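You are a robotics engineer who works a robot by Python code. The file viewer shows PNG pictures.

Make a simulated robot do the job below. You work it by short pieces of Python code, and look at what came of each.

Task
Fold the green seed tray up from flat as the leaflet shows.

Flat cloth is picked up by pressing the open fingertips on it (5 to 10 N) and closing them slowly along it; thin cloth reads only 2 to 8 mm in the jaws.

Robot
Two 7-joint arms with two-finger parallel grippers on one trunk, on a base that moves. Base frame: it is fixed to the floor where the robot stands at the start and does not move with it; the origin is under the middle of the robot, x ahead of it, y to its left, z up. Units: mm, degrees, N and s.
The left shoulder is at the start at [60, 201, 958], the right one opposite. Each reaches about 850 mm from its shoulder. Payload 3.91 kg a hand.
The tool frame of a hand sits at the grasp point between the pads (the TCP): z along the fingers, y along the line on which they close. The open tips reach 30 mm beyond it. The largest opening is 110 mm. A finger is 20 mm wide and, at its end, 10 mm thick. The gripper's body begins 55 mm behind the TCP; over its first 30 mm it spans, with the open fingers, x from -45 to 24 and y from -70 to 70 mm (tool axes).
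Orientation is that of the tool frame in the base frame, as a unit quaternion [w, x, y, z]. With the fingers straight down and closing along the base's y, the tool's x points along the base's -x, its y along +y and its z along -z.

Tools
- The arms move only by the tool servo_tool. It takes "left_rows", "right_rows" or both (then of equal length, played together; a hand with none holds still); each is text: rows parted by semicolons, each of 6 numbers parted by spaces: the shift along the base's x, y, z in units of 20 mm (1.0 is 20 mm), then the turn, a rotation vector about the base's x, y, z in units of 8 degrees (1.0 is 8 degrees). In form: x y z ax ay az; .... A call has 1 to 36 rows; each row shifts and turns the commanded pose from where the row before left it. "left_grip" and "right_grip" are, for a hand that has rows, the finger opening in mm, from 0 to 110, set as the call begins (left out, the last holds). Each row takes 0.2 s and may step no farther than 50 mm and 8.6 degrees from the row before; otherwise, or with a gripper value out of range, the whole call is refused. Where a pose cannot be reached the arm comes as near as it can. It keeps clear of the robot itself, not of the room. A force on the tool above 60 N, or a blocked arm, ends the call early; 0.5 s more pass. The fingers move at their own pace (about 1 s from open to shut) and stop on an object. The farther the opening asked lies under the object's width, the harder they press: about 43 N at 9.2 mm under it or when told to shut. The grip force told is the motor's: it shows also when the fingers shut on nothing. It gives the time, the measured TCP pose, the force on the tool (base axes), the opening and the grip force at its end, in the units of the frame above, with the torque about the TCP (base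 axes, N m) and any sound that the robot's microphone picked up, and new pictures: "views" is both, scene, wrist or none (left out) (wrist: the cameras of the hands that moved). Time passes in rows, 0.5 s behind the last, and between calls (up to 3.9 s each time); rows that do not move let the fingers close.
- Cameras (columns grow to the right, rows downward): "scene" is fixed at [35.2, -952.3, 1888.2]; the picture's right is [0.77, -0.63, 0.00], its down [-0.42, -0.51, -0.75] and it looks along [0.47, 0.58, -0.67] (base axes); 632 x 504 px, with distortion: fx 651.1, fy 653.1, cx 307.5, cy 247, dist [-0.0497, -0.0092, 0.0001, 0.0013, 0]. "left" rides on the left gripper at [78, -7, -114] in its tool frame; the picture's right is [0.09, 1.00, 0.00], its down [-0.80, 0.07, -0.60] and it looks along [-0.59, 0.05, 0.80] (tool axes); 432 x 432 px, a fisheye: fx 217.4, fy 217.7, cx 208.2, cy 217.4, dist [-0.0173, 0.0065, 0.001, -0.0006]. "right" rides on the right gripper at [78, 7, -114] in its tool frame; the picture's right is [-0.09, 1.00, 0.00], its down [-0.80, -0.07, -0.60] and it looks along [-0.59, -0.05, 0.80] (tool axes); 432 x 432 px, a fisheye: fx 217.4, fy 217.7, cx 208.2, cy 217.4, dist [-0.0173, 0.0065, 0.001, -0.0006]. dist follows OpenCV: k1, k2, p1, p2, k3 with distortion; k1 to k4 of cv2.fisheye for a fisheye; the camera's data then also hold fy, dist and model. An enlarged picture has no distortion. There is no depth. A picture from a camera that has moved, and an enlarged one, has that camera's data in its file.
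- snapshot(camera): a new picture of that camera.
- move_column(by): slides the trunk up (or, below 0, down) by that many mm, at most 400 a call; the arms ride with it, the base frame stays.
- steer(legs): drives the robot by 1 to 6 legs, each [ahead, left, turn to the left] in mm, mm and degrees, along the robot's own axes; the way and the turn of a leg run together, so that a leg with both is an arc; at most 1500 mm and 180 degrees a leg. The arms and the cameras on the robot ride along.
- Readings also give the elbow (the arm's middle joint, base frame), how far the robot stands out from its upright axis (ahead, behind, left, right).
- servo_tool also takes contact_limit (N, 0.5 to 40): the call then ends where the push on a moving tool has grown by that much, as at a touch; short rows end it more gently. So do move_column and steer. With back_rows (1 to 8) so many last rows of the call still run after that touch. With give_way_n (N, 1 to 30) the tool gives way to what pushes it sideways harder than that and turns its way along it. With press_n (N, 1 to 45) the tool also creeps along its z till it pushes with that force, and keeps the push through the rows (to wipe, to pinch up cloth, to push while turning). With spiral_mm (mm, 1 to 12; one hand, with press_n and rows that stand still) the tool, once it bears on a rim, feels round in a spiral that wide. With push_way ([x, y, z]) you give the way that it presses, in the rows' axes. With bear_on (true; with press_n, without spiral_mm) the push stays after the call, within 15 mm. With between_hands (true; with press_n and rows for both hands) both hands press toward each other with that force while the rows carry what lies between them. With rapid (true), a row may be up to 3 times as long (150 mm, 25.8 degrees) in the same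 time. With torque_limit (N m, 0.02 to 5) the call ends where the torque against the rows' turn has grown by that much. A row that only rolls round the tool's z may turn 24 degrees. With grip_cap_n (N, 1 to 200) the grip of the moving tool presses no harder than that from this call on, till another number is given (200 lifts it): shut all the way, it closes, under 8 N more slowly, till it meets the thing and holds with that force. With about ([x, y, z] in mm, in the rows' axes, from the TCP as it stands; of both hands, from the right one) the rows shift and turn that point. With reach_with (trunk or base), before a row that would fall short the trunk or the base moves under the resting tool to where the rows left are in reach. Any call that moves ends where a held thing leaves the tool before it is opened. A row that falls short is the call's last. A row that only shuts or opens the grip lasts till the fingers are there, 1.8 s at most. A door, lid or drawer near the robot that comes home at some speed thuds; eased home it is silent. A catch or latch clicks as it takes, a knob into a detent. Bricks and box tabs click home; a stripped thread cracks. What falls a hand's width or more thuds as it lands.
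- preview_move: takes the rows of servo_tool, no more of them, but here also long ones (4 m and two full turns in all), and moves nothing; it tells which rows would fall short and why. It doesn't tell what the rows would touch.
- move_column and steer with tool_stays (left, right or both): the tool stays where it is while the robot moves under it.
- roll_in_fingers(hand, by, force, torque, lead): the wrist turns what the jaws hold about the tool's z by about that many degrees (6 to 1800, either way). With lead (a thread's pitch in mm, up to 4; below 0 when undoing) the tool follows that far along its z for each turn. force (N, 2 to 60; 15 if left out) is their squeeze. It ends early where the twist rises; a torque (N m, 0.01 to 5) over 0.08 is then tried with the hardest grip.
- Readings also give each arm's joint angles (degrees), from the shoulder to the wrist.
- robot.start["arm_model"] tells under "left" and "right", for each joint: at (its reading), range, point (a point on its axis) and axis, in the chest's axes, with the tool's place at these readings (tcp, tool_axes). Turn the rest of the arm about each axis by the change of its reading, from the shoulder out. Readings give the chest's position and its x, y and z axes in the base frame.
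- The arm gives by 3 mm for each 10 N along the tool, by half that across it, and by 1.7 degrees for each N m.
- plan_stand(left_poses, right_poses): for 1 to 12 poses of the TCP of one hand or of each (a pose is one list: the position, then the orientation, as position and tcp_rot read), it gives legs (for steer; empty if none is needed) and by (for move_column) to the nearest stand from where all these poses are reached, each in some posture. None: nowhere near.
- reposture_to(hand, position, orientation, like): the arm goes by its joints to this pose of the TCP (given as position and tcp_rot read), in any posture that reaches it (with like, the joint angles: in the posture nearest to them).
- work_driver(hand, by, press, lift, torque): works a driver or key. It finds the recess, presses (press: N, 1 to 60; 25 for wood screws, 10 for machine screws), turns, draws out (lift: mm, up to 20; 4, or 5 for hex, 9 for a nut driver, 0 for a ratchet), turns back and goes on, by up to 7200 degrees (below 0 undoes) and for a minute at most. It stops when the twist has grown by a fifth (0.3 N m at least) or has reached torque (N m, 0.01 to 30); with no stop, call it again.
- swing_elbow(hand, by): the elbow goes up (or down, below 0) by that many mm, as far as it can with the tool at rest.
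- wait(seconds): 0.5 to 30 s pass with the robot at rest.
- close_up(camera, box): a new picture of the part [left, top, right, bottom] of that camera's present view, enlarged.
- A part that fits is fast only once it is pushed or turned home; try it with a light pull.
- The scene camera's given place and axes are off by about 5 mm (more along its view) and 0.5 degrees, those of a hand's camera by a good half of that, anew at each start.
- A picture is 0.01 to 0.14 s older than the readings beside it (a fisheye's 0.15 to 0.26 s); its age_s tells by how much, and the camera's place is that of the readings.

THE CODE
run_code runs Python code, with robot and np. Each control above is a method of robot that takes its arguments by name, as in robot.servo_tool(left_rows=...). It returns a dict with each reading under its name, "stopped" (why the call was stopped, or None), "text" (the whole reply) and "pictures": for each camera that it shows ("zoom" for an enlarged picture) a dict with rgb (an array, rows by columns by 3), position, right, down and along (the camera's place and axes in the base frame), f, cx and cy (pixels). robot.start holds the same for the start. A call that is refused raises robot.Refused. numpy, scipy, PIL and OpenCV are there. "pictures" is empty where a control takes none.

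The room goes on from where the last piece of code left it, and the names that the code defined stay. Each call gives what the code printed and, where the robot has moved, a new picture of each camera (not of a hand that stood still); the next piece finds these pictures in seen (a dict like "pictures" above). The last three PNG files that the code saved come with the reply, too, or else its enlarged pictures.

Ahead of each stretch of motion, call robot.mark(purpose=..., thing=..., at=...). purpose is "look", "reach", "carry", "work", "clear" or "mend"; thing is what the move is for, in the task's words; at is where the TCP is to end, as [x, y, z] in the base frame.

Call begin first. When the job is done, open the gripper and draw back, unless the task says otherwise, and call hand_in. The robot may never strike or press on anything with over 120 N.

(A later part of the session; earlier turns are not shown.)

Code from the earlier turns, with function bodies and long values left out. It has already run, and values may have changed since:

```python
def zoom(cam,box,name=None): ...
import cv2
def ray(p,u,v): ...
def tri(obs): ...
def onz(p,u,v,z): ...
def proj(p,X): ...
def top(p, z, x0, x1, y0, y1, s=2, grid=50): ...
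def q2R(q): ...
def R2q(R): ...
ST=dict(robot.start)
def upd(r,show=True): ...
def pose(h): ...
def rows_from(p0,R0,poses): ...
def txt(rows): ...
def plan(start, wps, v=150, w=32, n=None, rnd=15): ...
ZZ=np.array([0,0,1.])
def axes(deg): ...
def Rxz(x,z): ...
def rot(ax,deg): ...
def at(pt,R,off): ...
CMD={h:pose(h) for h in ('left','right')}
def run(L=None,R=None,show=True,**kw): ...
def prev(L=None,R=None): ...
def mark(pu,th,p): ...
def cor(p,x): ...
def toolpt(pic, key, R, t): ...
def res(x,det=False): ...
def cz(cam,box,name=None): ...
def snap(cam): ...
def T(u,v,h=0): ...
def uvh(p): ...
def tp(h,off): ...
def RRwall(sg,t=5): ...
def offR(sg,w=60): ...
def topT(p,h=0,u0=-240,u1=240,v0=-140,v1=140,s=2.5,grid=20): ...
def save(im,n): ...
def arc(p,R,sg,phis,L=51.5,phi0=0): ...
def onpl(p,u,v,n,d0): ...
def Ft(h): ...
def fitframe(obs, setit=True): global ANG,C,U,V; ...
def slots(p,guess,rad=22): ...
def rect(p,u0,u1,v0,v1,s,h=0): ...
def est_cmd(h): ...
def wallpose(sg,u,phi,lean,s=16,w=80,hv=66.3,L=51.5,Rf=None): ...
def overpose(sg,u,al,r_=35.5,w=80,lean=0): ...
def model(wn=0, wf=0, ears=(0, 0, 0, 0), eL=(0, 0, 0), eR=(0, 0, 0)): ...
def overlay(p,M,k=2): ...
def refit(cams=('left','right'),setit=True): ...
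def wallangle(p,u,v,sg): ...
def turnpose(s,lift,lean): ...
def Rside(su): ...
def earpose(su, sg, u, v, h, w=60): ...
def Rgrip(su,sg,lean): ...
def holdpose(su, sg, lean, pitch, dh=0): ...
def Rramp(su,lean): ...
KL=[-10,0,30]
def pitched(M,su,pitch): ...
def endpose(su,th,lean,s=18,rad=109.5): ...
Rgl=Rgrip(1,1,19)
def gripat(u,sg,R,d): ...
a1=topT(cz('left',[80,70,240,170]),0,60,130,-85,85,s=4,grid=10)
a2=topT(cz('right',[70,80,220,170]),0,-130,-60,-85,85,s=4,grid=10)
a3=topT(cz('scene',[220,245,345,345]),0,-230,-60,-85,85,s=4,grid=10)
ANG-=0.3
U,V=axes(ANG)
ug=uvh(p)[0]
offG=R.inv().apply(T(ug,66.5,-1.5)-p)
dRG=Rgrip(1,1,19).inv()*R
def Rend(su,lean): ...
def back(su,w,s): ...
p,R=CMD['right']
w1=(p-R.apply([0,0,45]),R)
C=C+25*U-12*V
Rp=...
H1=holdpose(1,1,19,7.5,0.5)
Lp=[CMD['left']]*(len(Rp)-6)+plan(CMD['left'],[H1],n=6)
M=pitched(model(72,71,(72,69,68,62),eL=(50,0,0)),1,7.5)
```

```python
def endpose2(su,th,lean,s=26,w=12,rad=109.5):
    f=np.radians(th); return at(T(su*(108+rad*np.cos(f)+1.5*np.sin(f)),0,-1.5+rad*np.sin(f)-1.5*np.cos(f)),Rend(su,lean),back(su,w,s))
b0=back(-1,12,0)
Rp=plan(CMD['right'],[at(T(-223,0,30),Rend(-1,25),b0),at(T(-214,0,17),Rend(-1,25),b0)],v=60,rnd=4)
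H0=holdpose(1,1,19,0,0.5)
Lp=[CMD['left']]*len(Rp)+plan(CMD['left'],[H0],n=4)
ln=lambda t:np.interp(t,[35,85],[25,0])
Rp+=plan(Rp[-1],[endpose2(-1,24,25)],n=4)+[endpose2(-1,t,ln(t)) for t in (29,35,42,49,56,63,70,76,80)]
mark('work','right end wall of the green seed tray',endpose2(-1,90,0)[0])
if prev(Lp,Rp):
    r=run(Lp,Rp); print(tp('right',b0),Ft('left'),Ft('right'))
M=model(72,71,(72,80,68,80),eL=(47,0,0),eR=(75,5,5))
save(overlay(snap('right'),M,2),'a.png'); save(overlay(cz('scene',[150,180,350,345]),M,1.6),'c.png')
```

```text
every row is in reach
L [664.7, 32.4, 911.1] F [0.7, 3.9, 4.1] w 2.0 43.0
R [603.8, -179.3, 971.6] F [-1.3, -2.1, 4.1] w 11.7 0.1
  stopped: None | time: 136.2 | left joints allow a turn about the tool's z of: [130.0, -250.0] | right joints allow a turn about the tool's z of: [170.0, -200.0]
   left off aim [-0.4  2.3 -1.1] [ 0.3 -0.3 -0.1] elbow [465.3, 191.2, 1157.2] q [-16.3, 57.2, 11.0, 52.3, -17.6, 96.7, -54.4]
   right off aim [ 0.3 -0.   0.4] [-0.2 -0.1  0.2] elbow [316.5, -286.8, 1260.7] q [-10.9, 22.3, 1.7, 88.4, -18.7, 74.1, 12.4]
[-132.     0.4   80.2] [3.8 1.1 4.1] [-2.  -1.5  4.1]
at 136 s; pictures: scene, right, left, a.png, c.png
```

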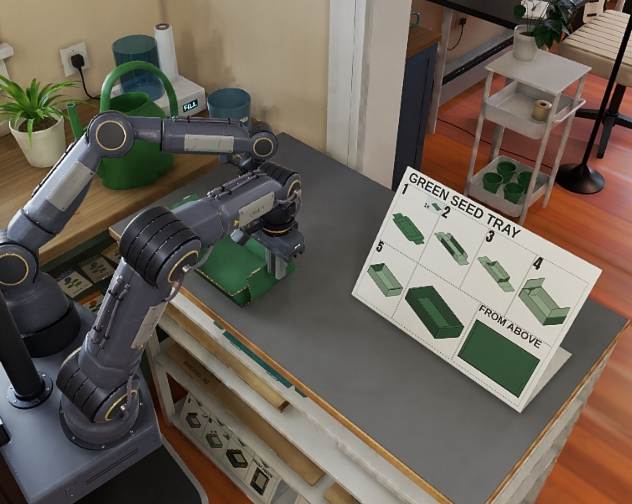

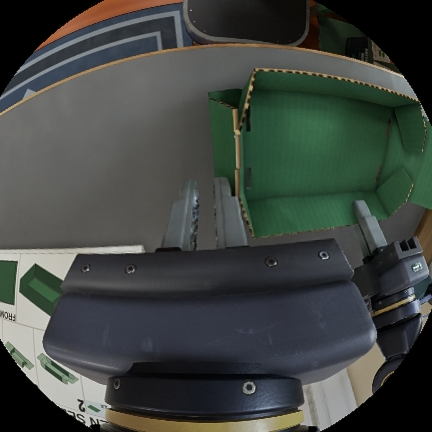

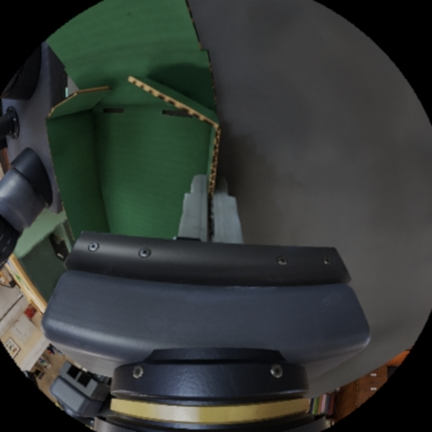

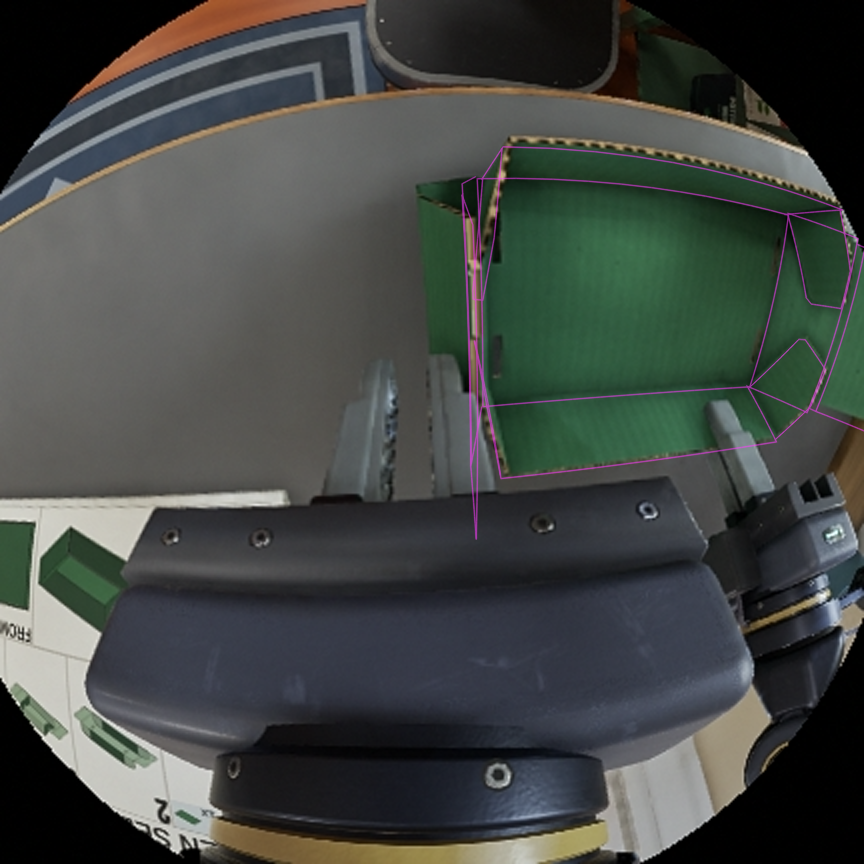

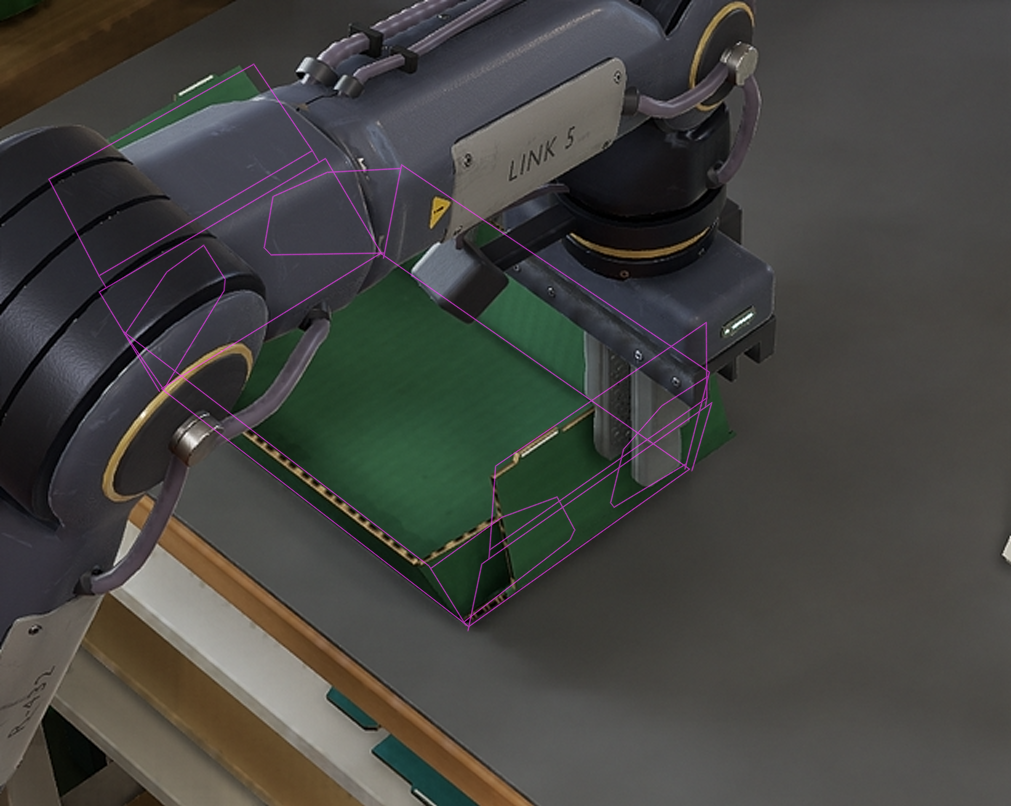

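```python
M=model(70,71,(72,70,68,72),eL=(47,0,0),eR=(57,45,5))
save(overlay(cz('right',[160,60,330,260]),M,2),'a.png'); save(overlay(cz('scene',[225,240,315,315]),M,1.6),'c.png'); save(cv2.resize(cz('right',[200,150,270,230])['rgb'],None,fx=1.5,fy=1.5),'b.png')
```

```text
at 136 s; pictures: a.png, c.png, b.png
```

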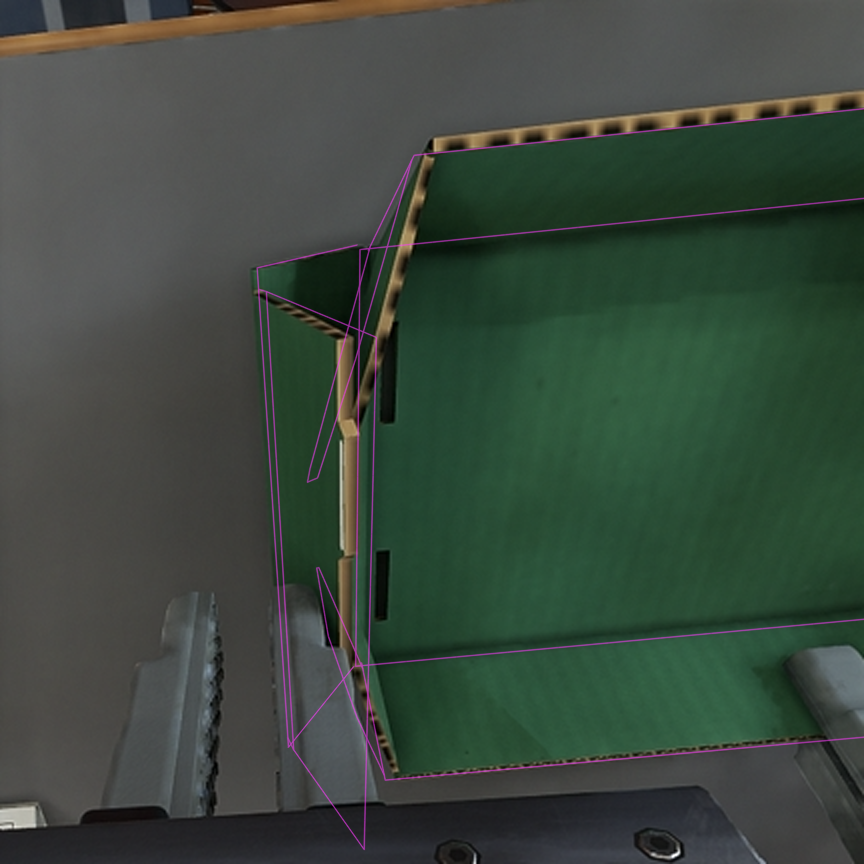

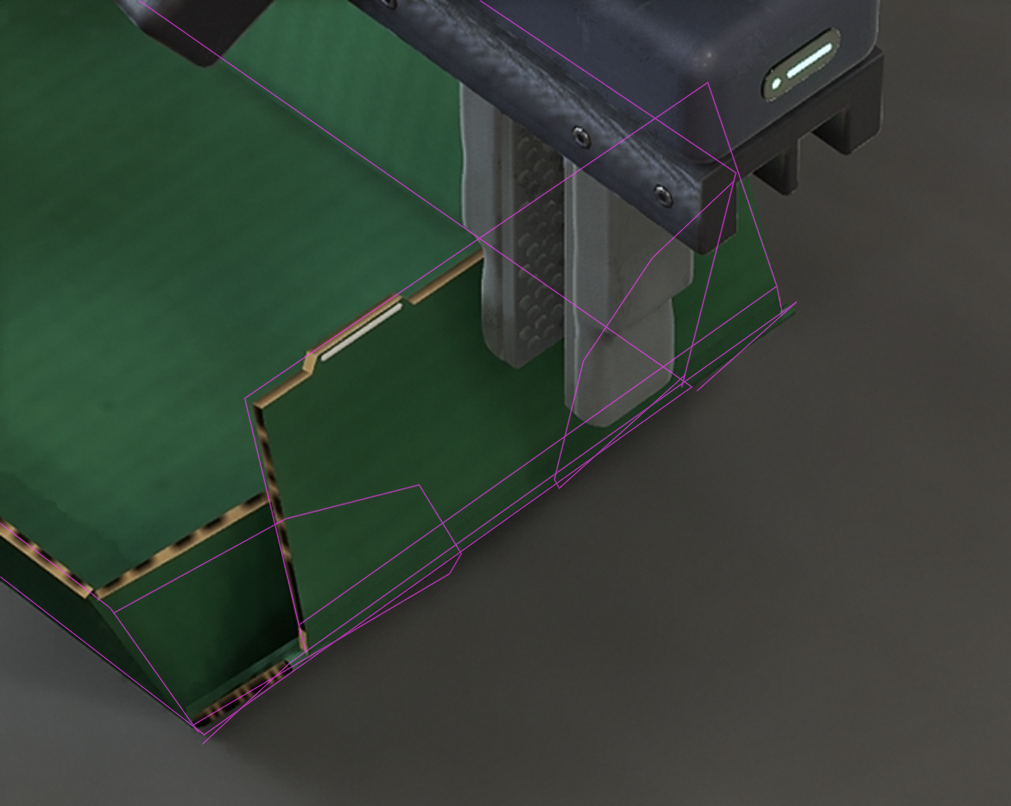

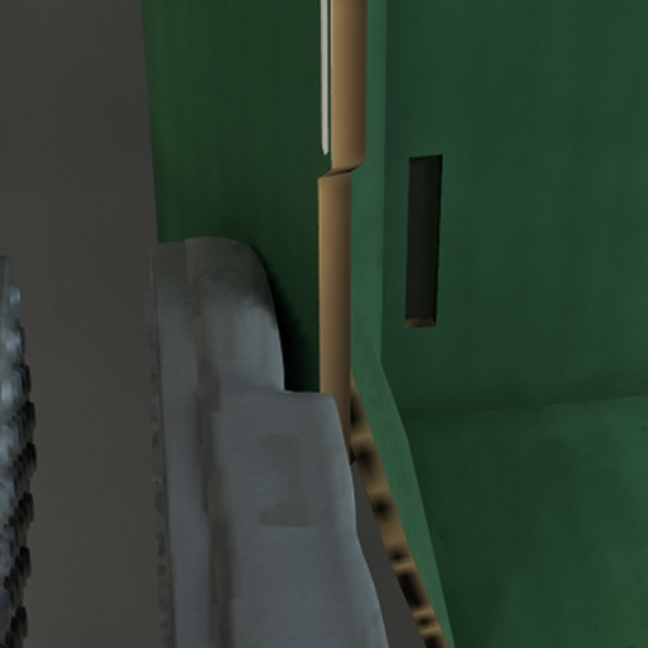

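```python
Rp=plan(CMD['right'],[at(T(-124,0,88),Rend(-1,0),b0),at(T(-104,0,90),Rend(-1,0),b0),at(T(-88,0,86),Rend(-1,0),b0)],n=8,v=40,rnd=4)
H0=holdpose(1,1,1,0,1.0)
Lp=[CMD['left']]*4+plan(CMD['left'],[holdpose(1,1,10,0,1.0),H0],n=5,rnd=2)
if prev(Lp,Rp):
    r=run(Lp,Rp); print(tp('right',b0),Ft('left'),Ft('right'))
M=model(70,89,(72,90,68,90),eL=(47,0,0),eR=(85,40,5))
save(overlay(cz('right',[160,60,330,260]),M,2),'a.png'); save(overlay(cz('scene',[215,230,315,315]),M,1.6),'c.png')
```

```text
every row is in reach
L [647.2, 28.7, 914.4] F [2.4, 2.2, 2.8] w 2.0 42.8
R [598.9, -133.0, 979.0] F [-1.2, -0.6, 2.0] w 11.8 0.1
  stopped: None | time: 138.4 | left joints allow a turn about the tool's z of: [140.0, -270.0] | right joints allow a turn about the tool's z of: [220.0, -210.0]
   left off aim [-1.4  0.3 -1. ] [ 0.3 -0.   0.1] elbow [410.8, 208.3, 1211.6] q [-20.3, 44.6, 9.0, 74.2, -24.9, 74.4, -46.8]
   right off aim [0.2 1.4 1. ] [0.1 0.1 0.2] elbow [324.2, -265.6, 1259.1] q [-17.2, 24.7, 2.9, 87.5, -20.7, 75.9, 20.3]
[-86.6   0.2  87. ] [1.9 2.6 2.8] [-0.5 -1.3  2. ]
at 139 s; pictures: scene, right, left, a.png, c.png
```

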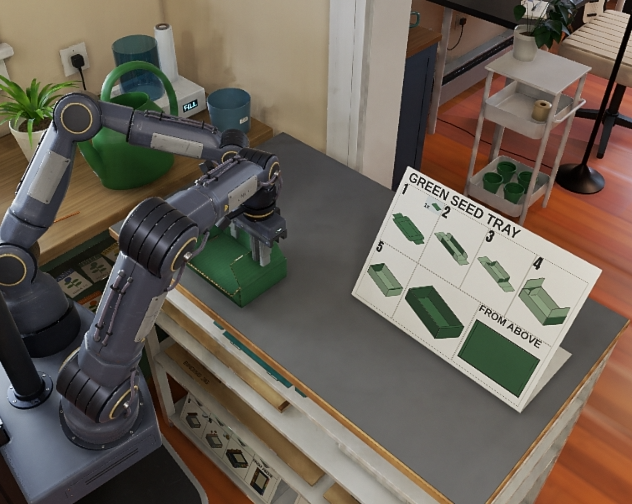

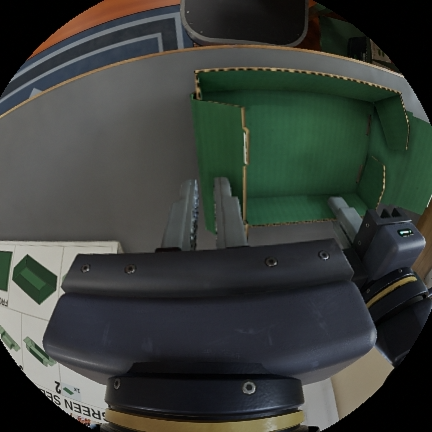

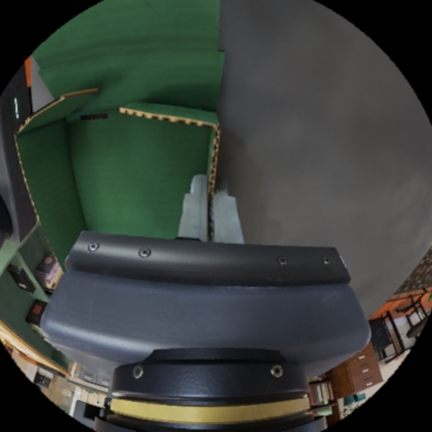

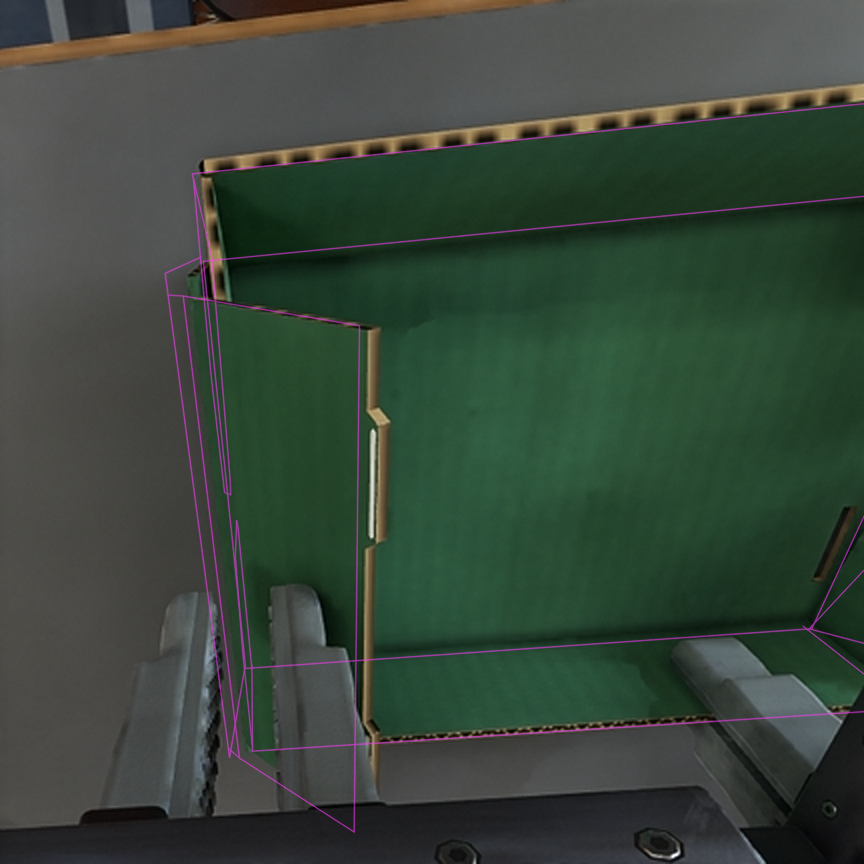

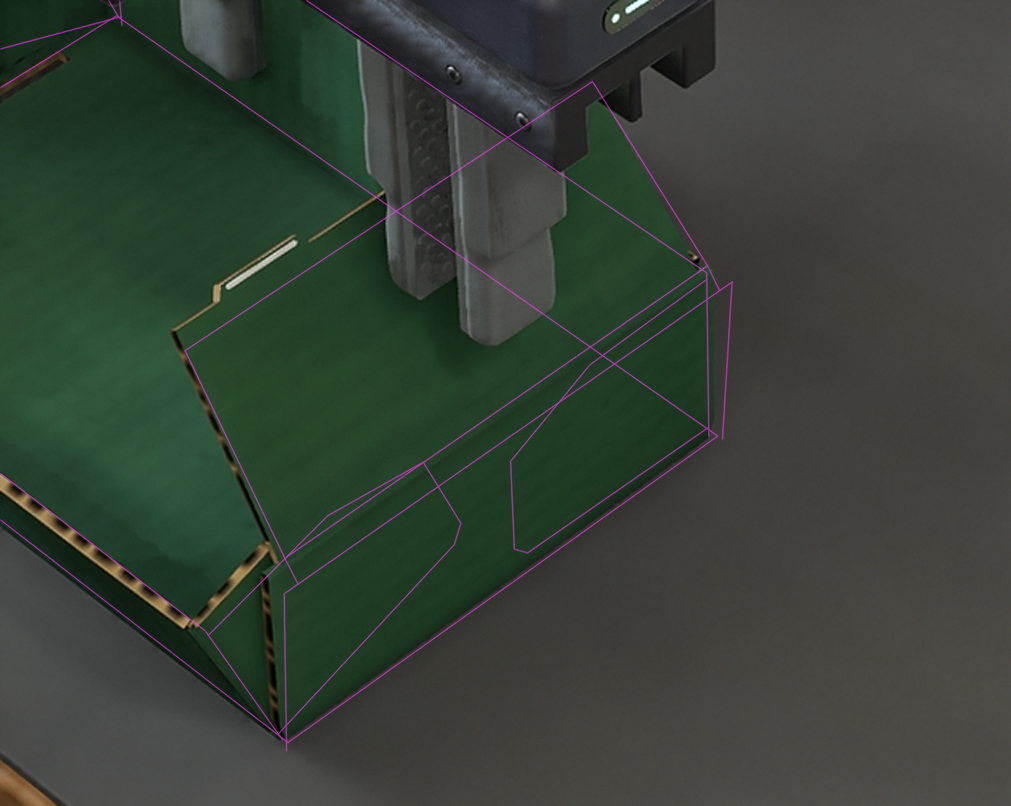

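```python
def tipat(su,r_,h,v=0): return (T(su*r_,v,h+30),Rend(su,0))
CMD['right']=(CMD['right'][0]+np.array([0.4,0.6,0.2]),CMD['right'][1])
Rp=plan(CMD['right'],[tipat(-1,97,78),tipat(-1,96,68)],n=6,v=40,rnd=3)
mark('work','right inner wall of the green seed tray',Rp[-1][0])
r=run(R=Rp,right_grip=44); print(tp('right',[0,0,30]),Ft('left'),Ft('right'))
M=model(67,89,(72,100,80,90),eL=(47,0,0),eR=(91,60,8))
save(overlay(cz('right',[140,50,330,260]),M,2),'a.png'); save(overlay(cz('scene',[215,230,315,315]),M,1.6),'c.png')
```

```text
L [647.4, 30.7, 914.1] F [0.8, 4.7, 3.1] w 2.0 43.0
R [598.4, -127.1, 962.4] F [0.9, -4.7, 5.6] w 43.5 0.0
  stopped: None | time: 140.1 | right joints allow a turn about the tool's z of: [220.0, -210.0]
   right off aim [0.4 0.3 2.4] [-0.2  0.1 -0.4] elbow [329.0, -265.1, 1260.8] q [-17.3, 25.7, 2.5, 89.6, -21.1, 73.0, 21.9]
[-95.9   0.4  70.4] [4.6 1.3 3.1] [-4.8  0.4  5.6]
at 140 s; pictures: scene, right, a.png, c.png
```

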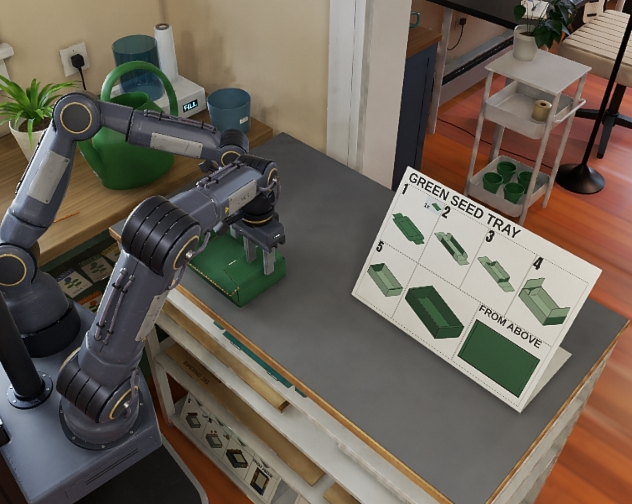

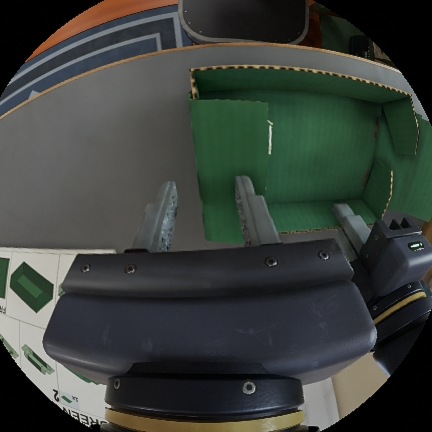

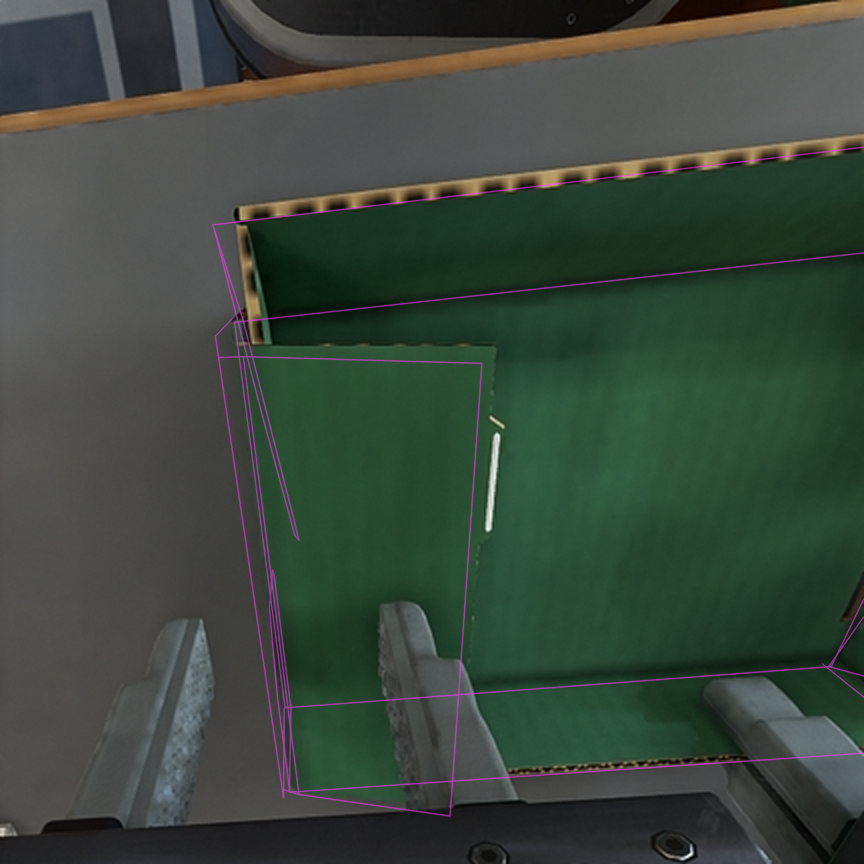

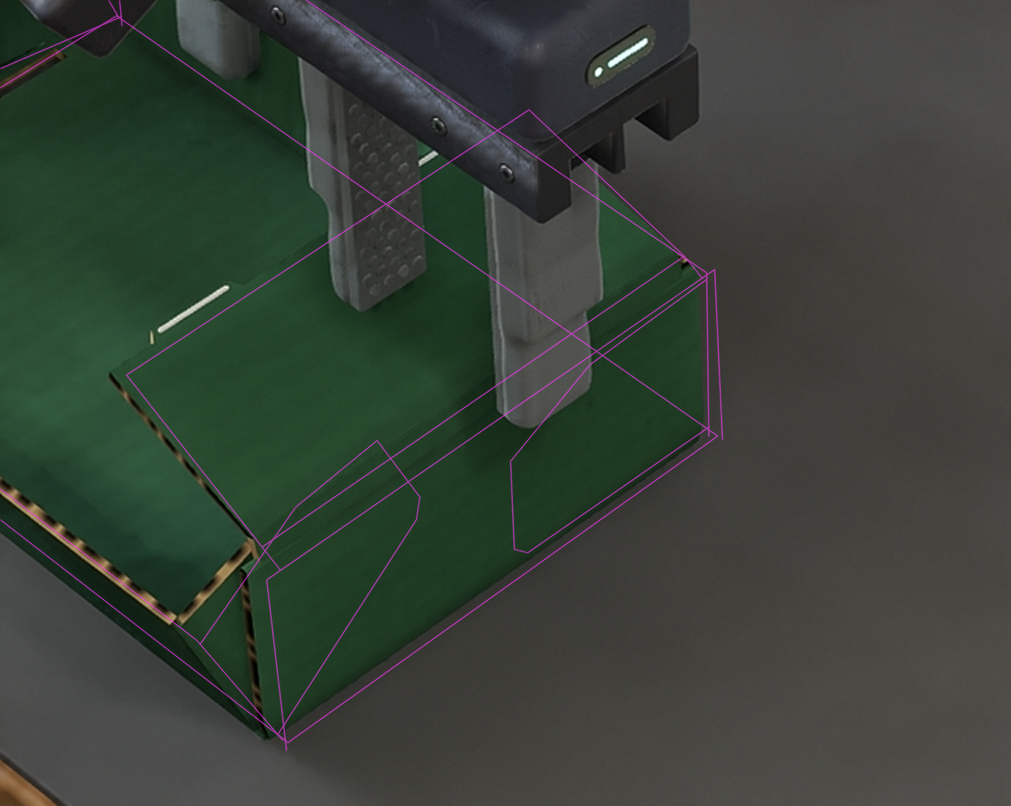

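```python
CMD['left']=est_cmd('left'); p,R=CMD['left']
Rgn=Rgrip(1,-1,23)
Lp=[(p,R)]*3+plan((p,R),[(p+ZZ*48-V*4,R),gripat(52,-1,Rgrip(1,-1,20),78),gripat(52,-1,Rgn,23)],v=130,rnd=10)
mark('reach','near long wall of the green seed tray',Lp[-1][0])
if prev(Lp+[gripat(52,-1,Rgrip(1,-1,0),23)]):
    r=run(Lp,left_grip=30); print(tp('left',[0,0,30]),Ft('left'),Ft('right'))
M=model(67,80,(72,93,75,90),eL=(47,0,0),eR=(91,60,8))
save(np.hstack([overlay(snap('left'),M,1.6),overlay(cz('right',[150,50,420,260]),M,1.6)]),'a.png'); save(overlay(cz('scene',[195,210,315,315]),M,1.6),'c.png')
a1=topT(cz('left',[190,70,350,180]),0,60,130,-85,85,s=4,grid=10); a2=topT(cz('right',[170,50,420,260]),0,-130,130,-85,85,s=4,grid=10); save(np.hstack([a1,a2]),'b.png')
```

```text
every row is in reach
L [498.0, 10.3, 907.9] F [0.3, -0.3, 0.3] w 30.1 0.0
R [597.8, -126.4, 959.6] F [-0.1, -1.7, 2.5] w 44.0 0.0
  stopped: None | time: 144.2 | left joints allow a turn about the tool's z of: [180.0, -230.0]
   left off aim [ 2.3 -0.3 -1.4] [-0.8  0.3  0.2] elbow [292.1, 225.8, 1277.8] q [-40.0, 23.3, 7.1, 119.0, -48.2, 48.4, -5.0]
[ 51.1 -73.4  18.2] [-0.3  0.3  0.3] [-1.7 -0.3  2.5]
at 144 s; pictures: scene, left, a.png, c.png, b.png
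```

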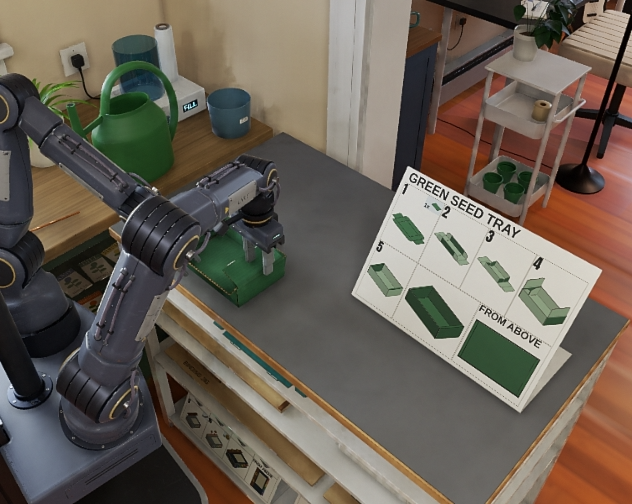

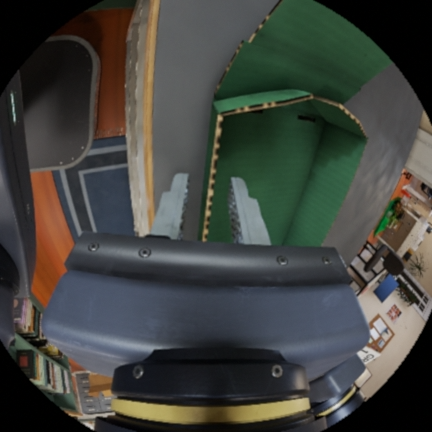

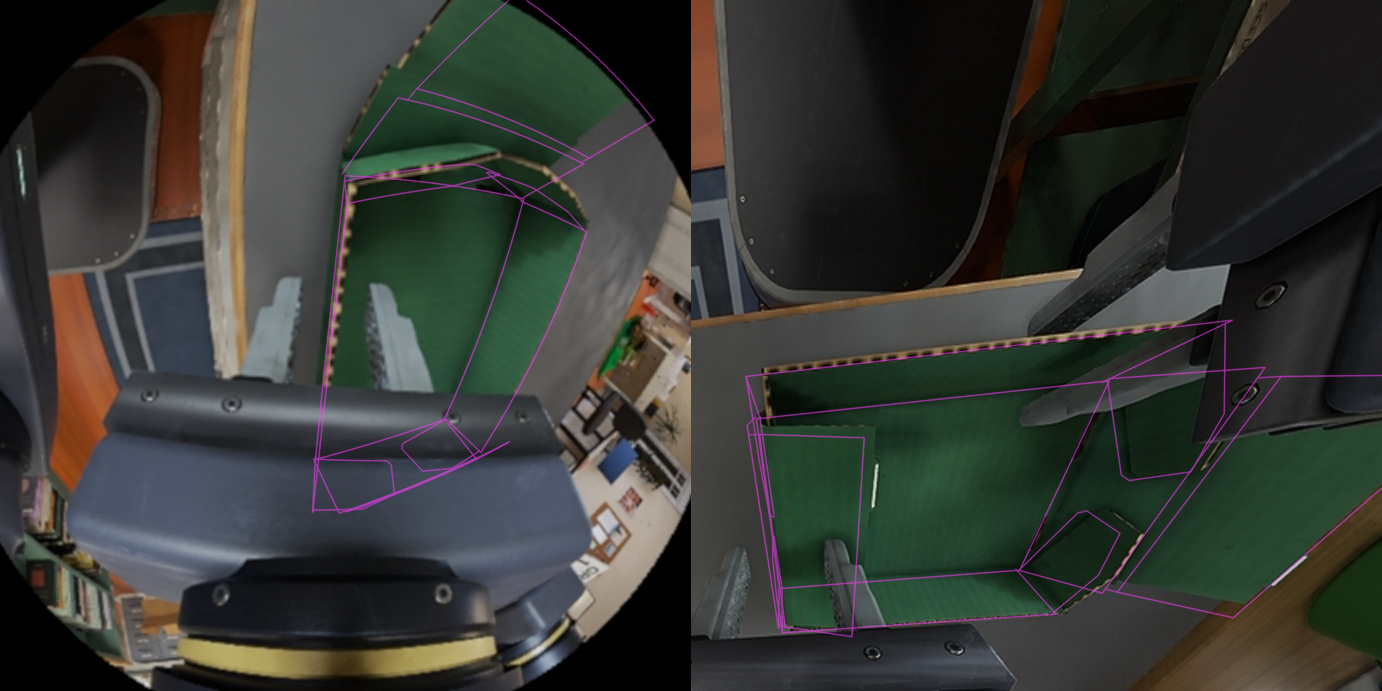

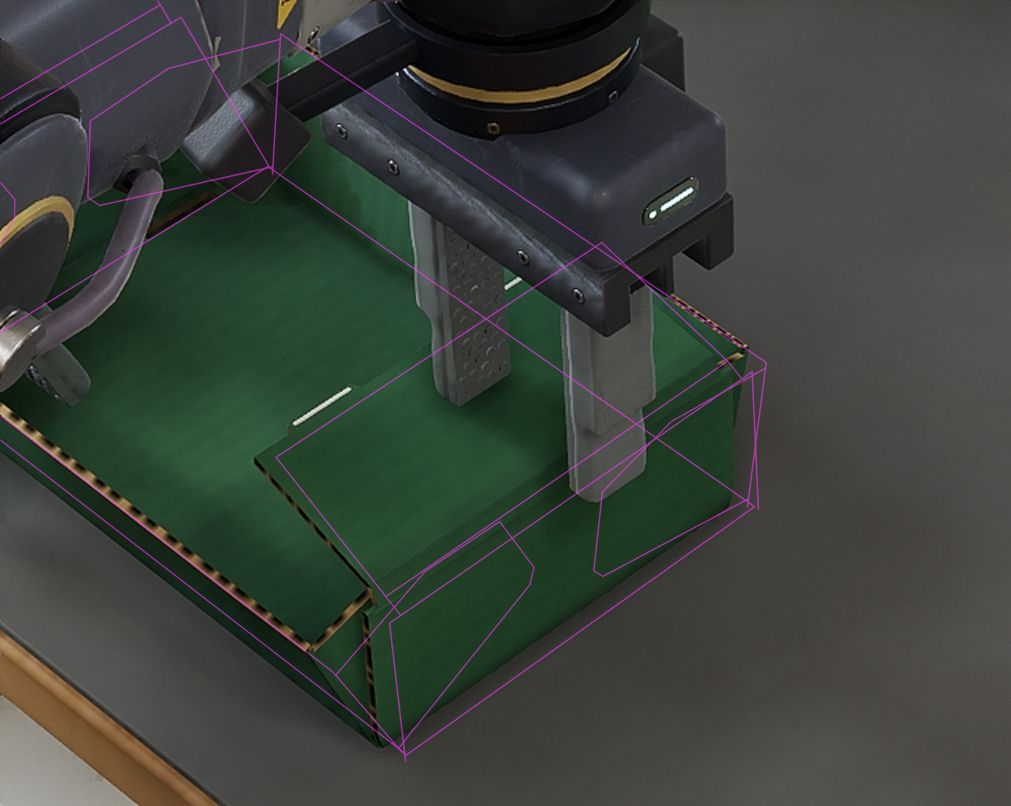

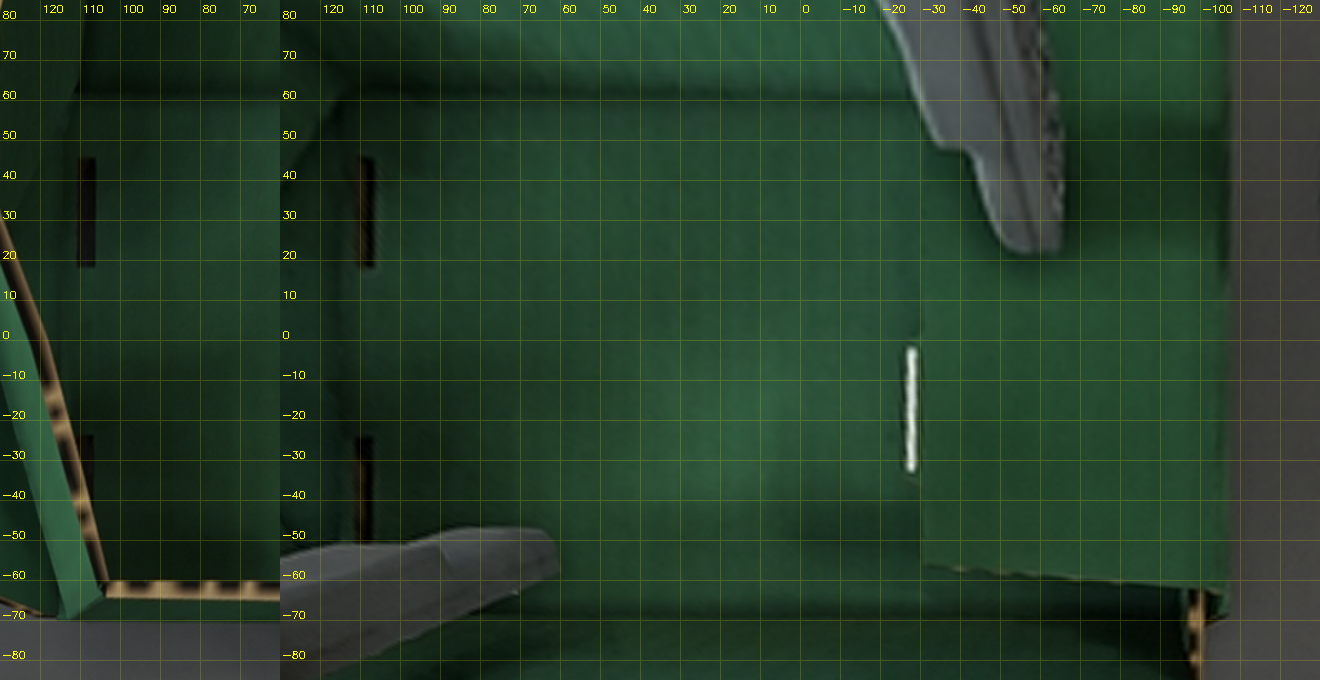

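```python
C=C+6.4*U-2.8*V
p,R=pose('left'); CMD['left']=(0.5*(p+CMD['left'][0]),R); ug=45.
G=gripat(ug,-1,Rgn,22)
r=run([G],left_grip=0,show=False)
if ST['left_gripper_width']>4: r=upd(robot.wait(seconds=0.5),False)
print(ST['left_gripper_width'],Ft('left'),Ft('right'))
Lp=[gripat(ug,-1,Rgrip(1,-1,l),22) for l in (20,15,9,4,2)]
mark('work','near long wall of the green seed tray',Lp[-1][0])
r=run(Lp); print(tp('left',[0,0,30]),tp('right',[0,0,30]),Ft('left'),Ft('right'),ST['left_ft_torque'])
M=model(88,80,(80,90,75,90),eL=(47,0,0),eR=(91,60,8))
save(np.hstack([overlay(snap('left'),M,1.6),overlay(cz('right',[140,50,330,260]),M,1.6)]),'a.png'); save(overlay(cz('scene',[195,210,315,315]),M,1.6),'c.png')
```

```text
2.2 [ 0.3  1.2 -0.4] [-0.1 -2.   2.8]
L [511.9, 11.8, 914.0] F [-0.1, 0.9, 0.6] w 1.9 43.3
R [596.6, -127.3, 960.0] F [-0.4, -0.5, 2.1] w 44.0 0.0
  stopped: None | time: 146.6 | left joints allow a turn about the tool's z of: [170.0, -270.0]
   left off aim [0.1 0.1 1.5] [-0.1 -0.3 -0.3] elbow [335.1, 233.5, 1263.4] q [-27.4, 28.7, 12.3, 104.4, -26.4, 61.5, -30.4]
[ 45. -67.  22.] [-102.1    1.4   68. ] [ 0.9 -0.   0.6] [-0.5 -0.5  2.1] [-0.13, -0.09, 0.0]
at 147 s; pictures: scene, left, a.png, c.png
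```

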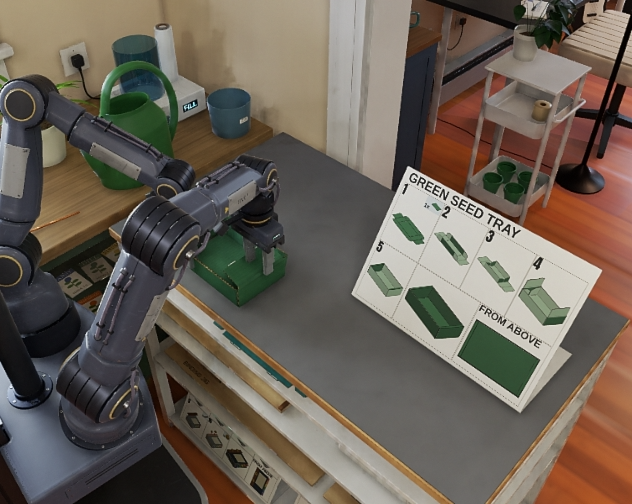

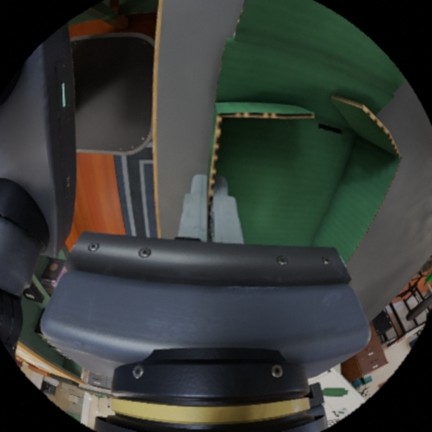

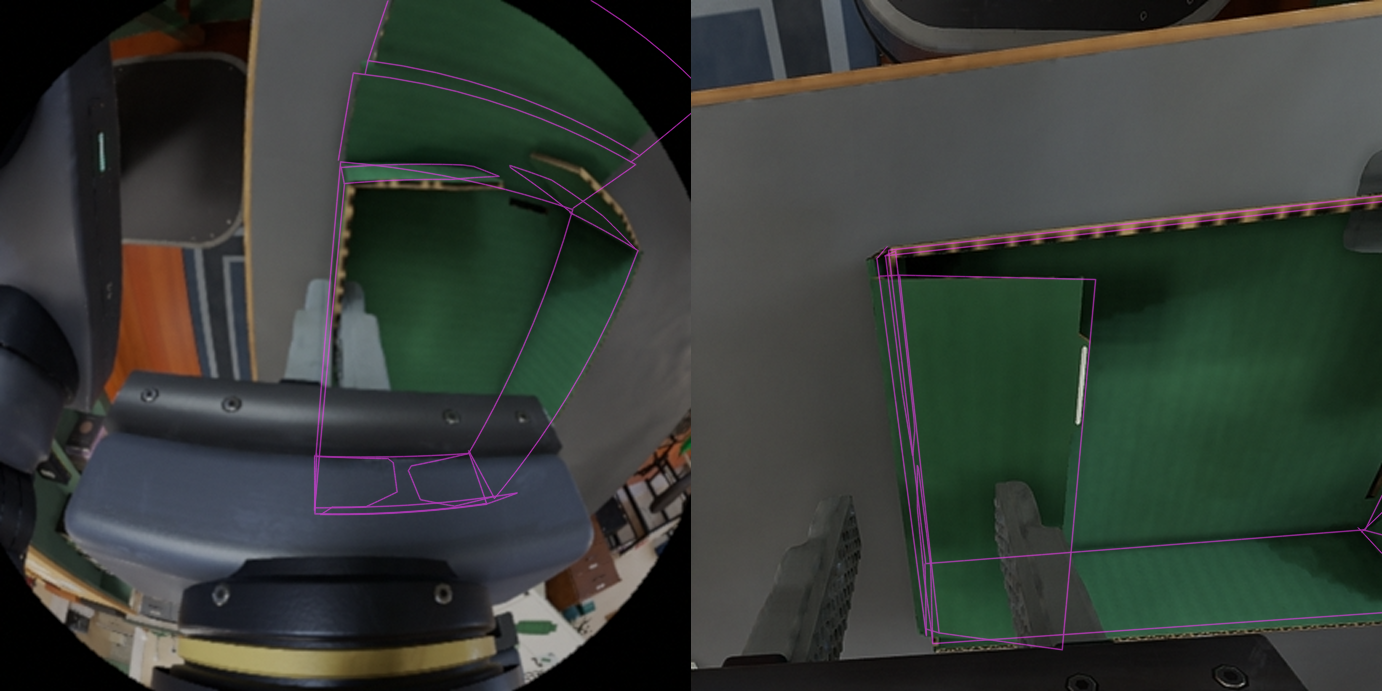

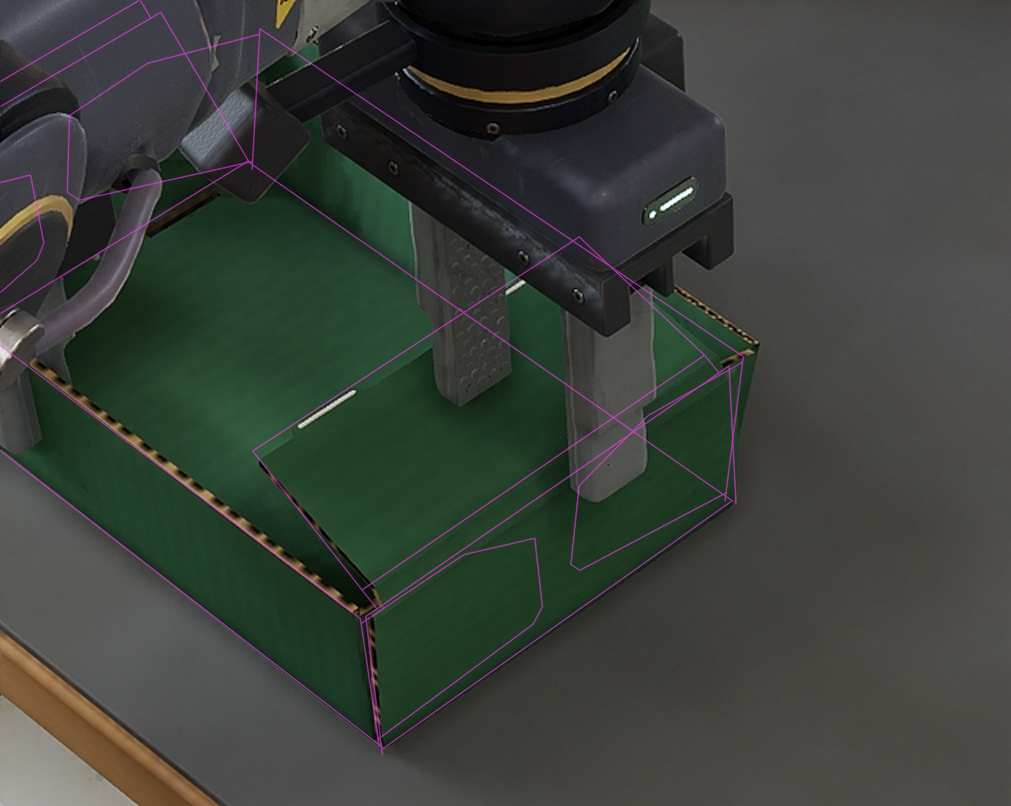

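```python
CMD['right']=est_cmd('right')
Rp=plan(CMD['right'],[tipat(-1,94,57),tipat(-1,93,44)],n=7,v=30,rnd=3)
mark('work','right inner wall of the green seed tray',tipat(-1,105,22)[0])
r=run(R=Rp); print(tp('right',[0,0,30]),Ft('left'),Ft('right'))
M=model(88,78,(80,90,75,90),eL=(47,0,0),eR=(90,90,20))
save(overlay(cz('right',[120,20,330,260]),M,2),'a.png'); save(overlay(cz('scene',[215,230,315,315]),M,1.6),'c.png')
```

```text
L [512.5, 13.7, 913.1] F [-1.0, 1.1, -1.0] w 1.9 43.2
R [595.9, -117.9, 940.7] F [-0.1, -1.4, 11.3] w 43.6 0.1
  stopped: None | time: 148.5 | right joints allow a turn about the tool's z of: [200.0, -220.0]
   right off aim [1.7 0.4 4.7] [0.  0.  0.2] elbow [338.5, -262.7, 1255.1] q [-17.6, 27.4, 2.6, 91.7, -21.4, 69.4, 22.9]
[-92.7   1.7  48.7] [ 1.2 -0.9 -1. ] [-1.4 -0.2 11.3]
at 149 s; pictures: scene, right, a.png, c.png
```

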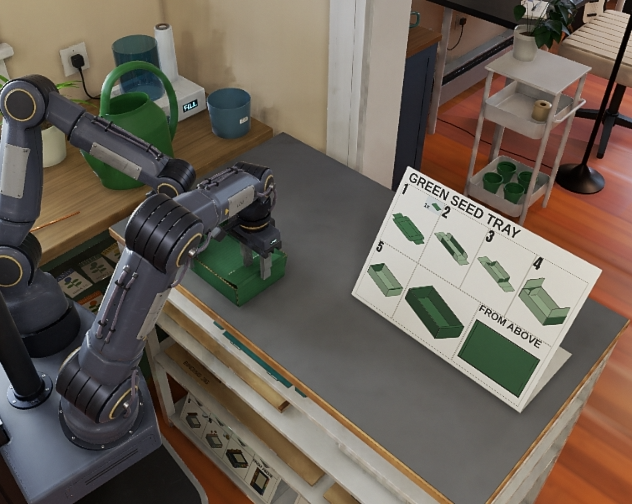

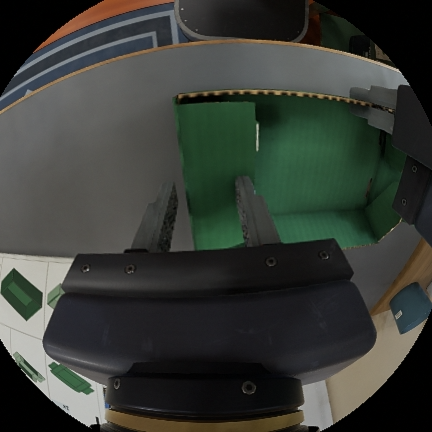

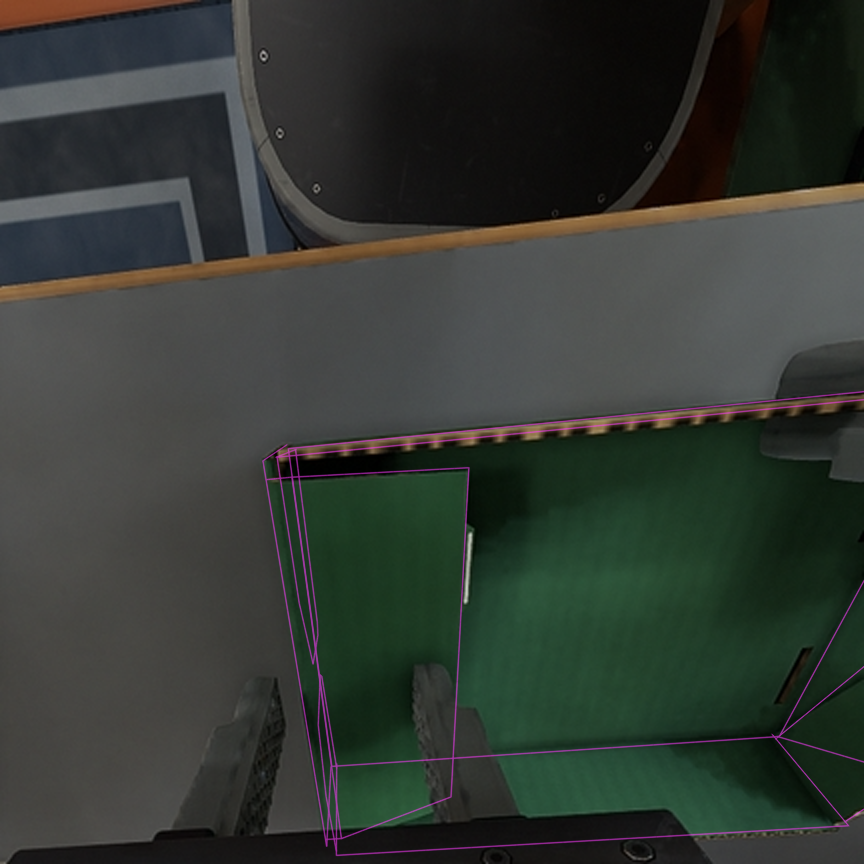

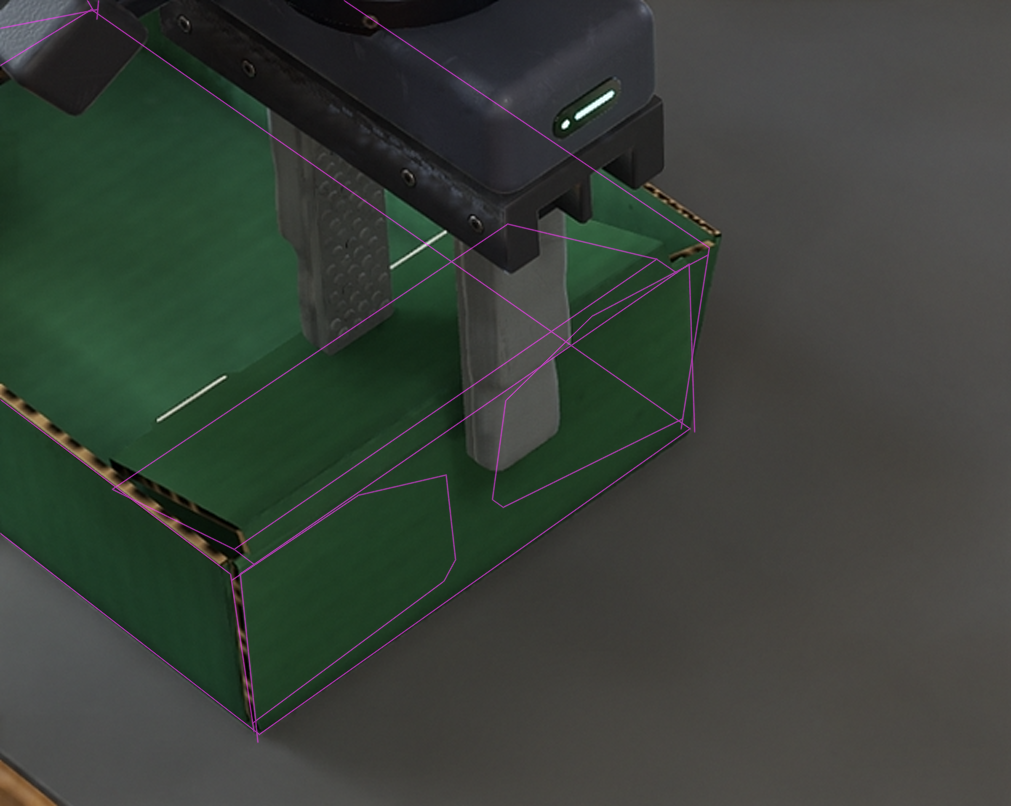

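```python
s1=cz('scene',[222,272,256,299]); s2=cz('scene',[262,243,296,270])
save(np.hstack([s1['rgb'],s2['rgb']]),'a.png')
l1=cz('left',[280,130,430,280]); r1=cz('right',[150,75,230,155])
save(np.hstack([overlay(l1,model(88,76,(80,90,75,90),eL=(47,0,0),eR=(90,55,50)),1.6),cv2.resize(r1['rgb'],None,fx=1.6,fy=1.6)]),'b.png')
pl_=snap('left'); print([wallangle(pl_,*uv,1) for uv in ((398,158),)])
save(overlay(pl_,model(88,76,(80,90,75,90),eL=(47,0,0),eR=(90,55,50)),2),'c.png')
```

```text
[(np.float64(79.5), np.float64(0.015684866982126004))]
at 149 s; pictures: a.png, b.png, c.png
```

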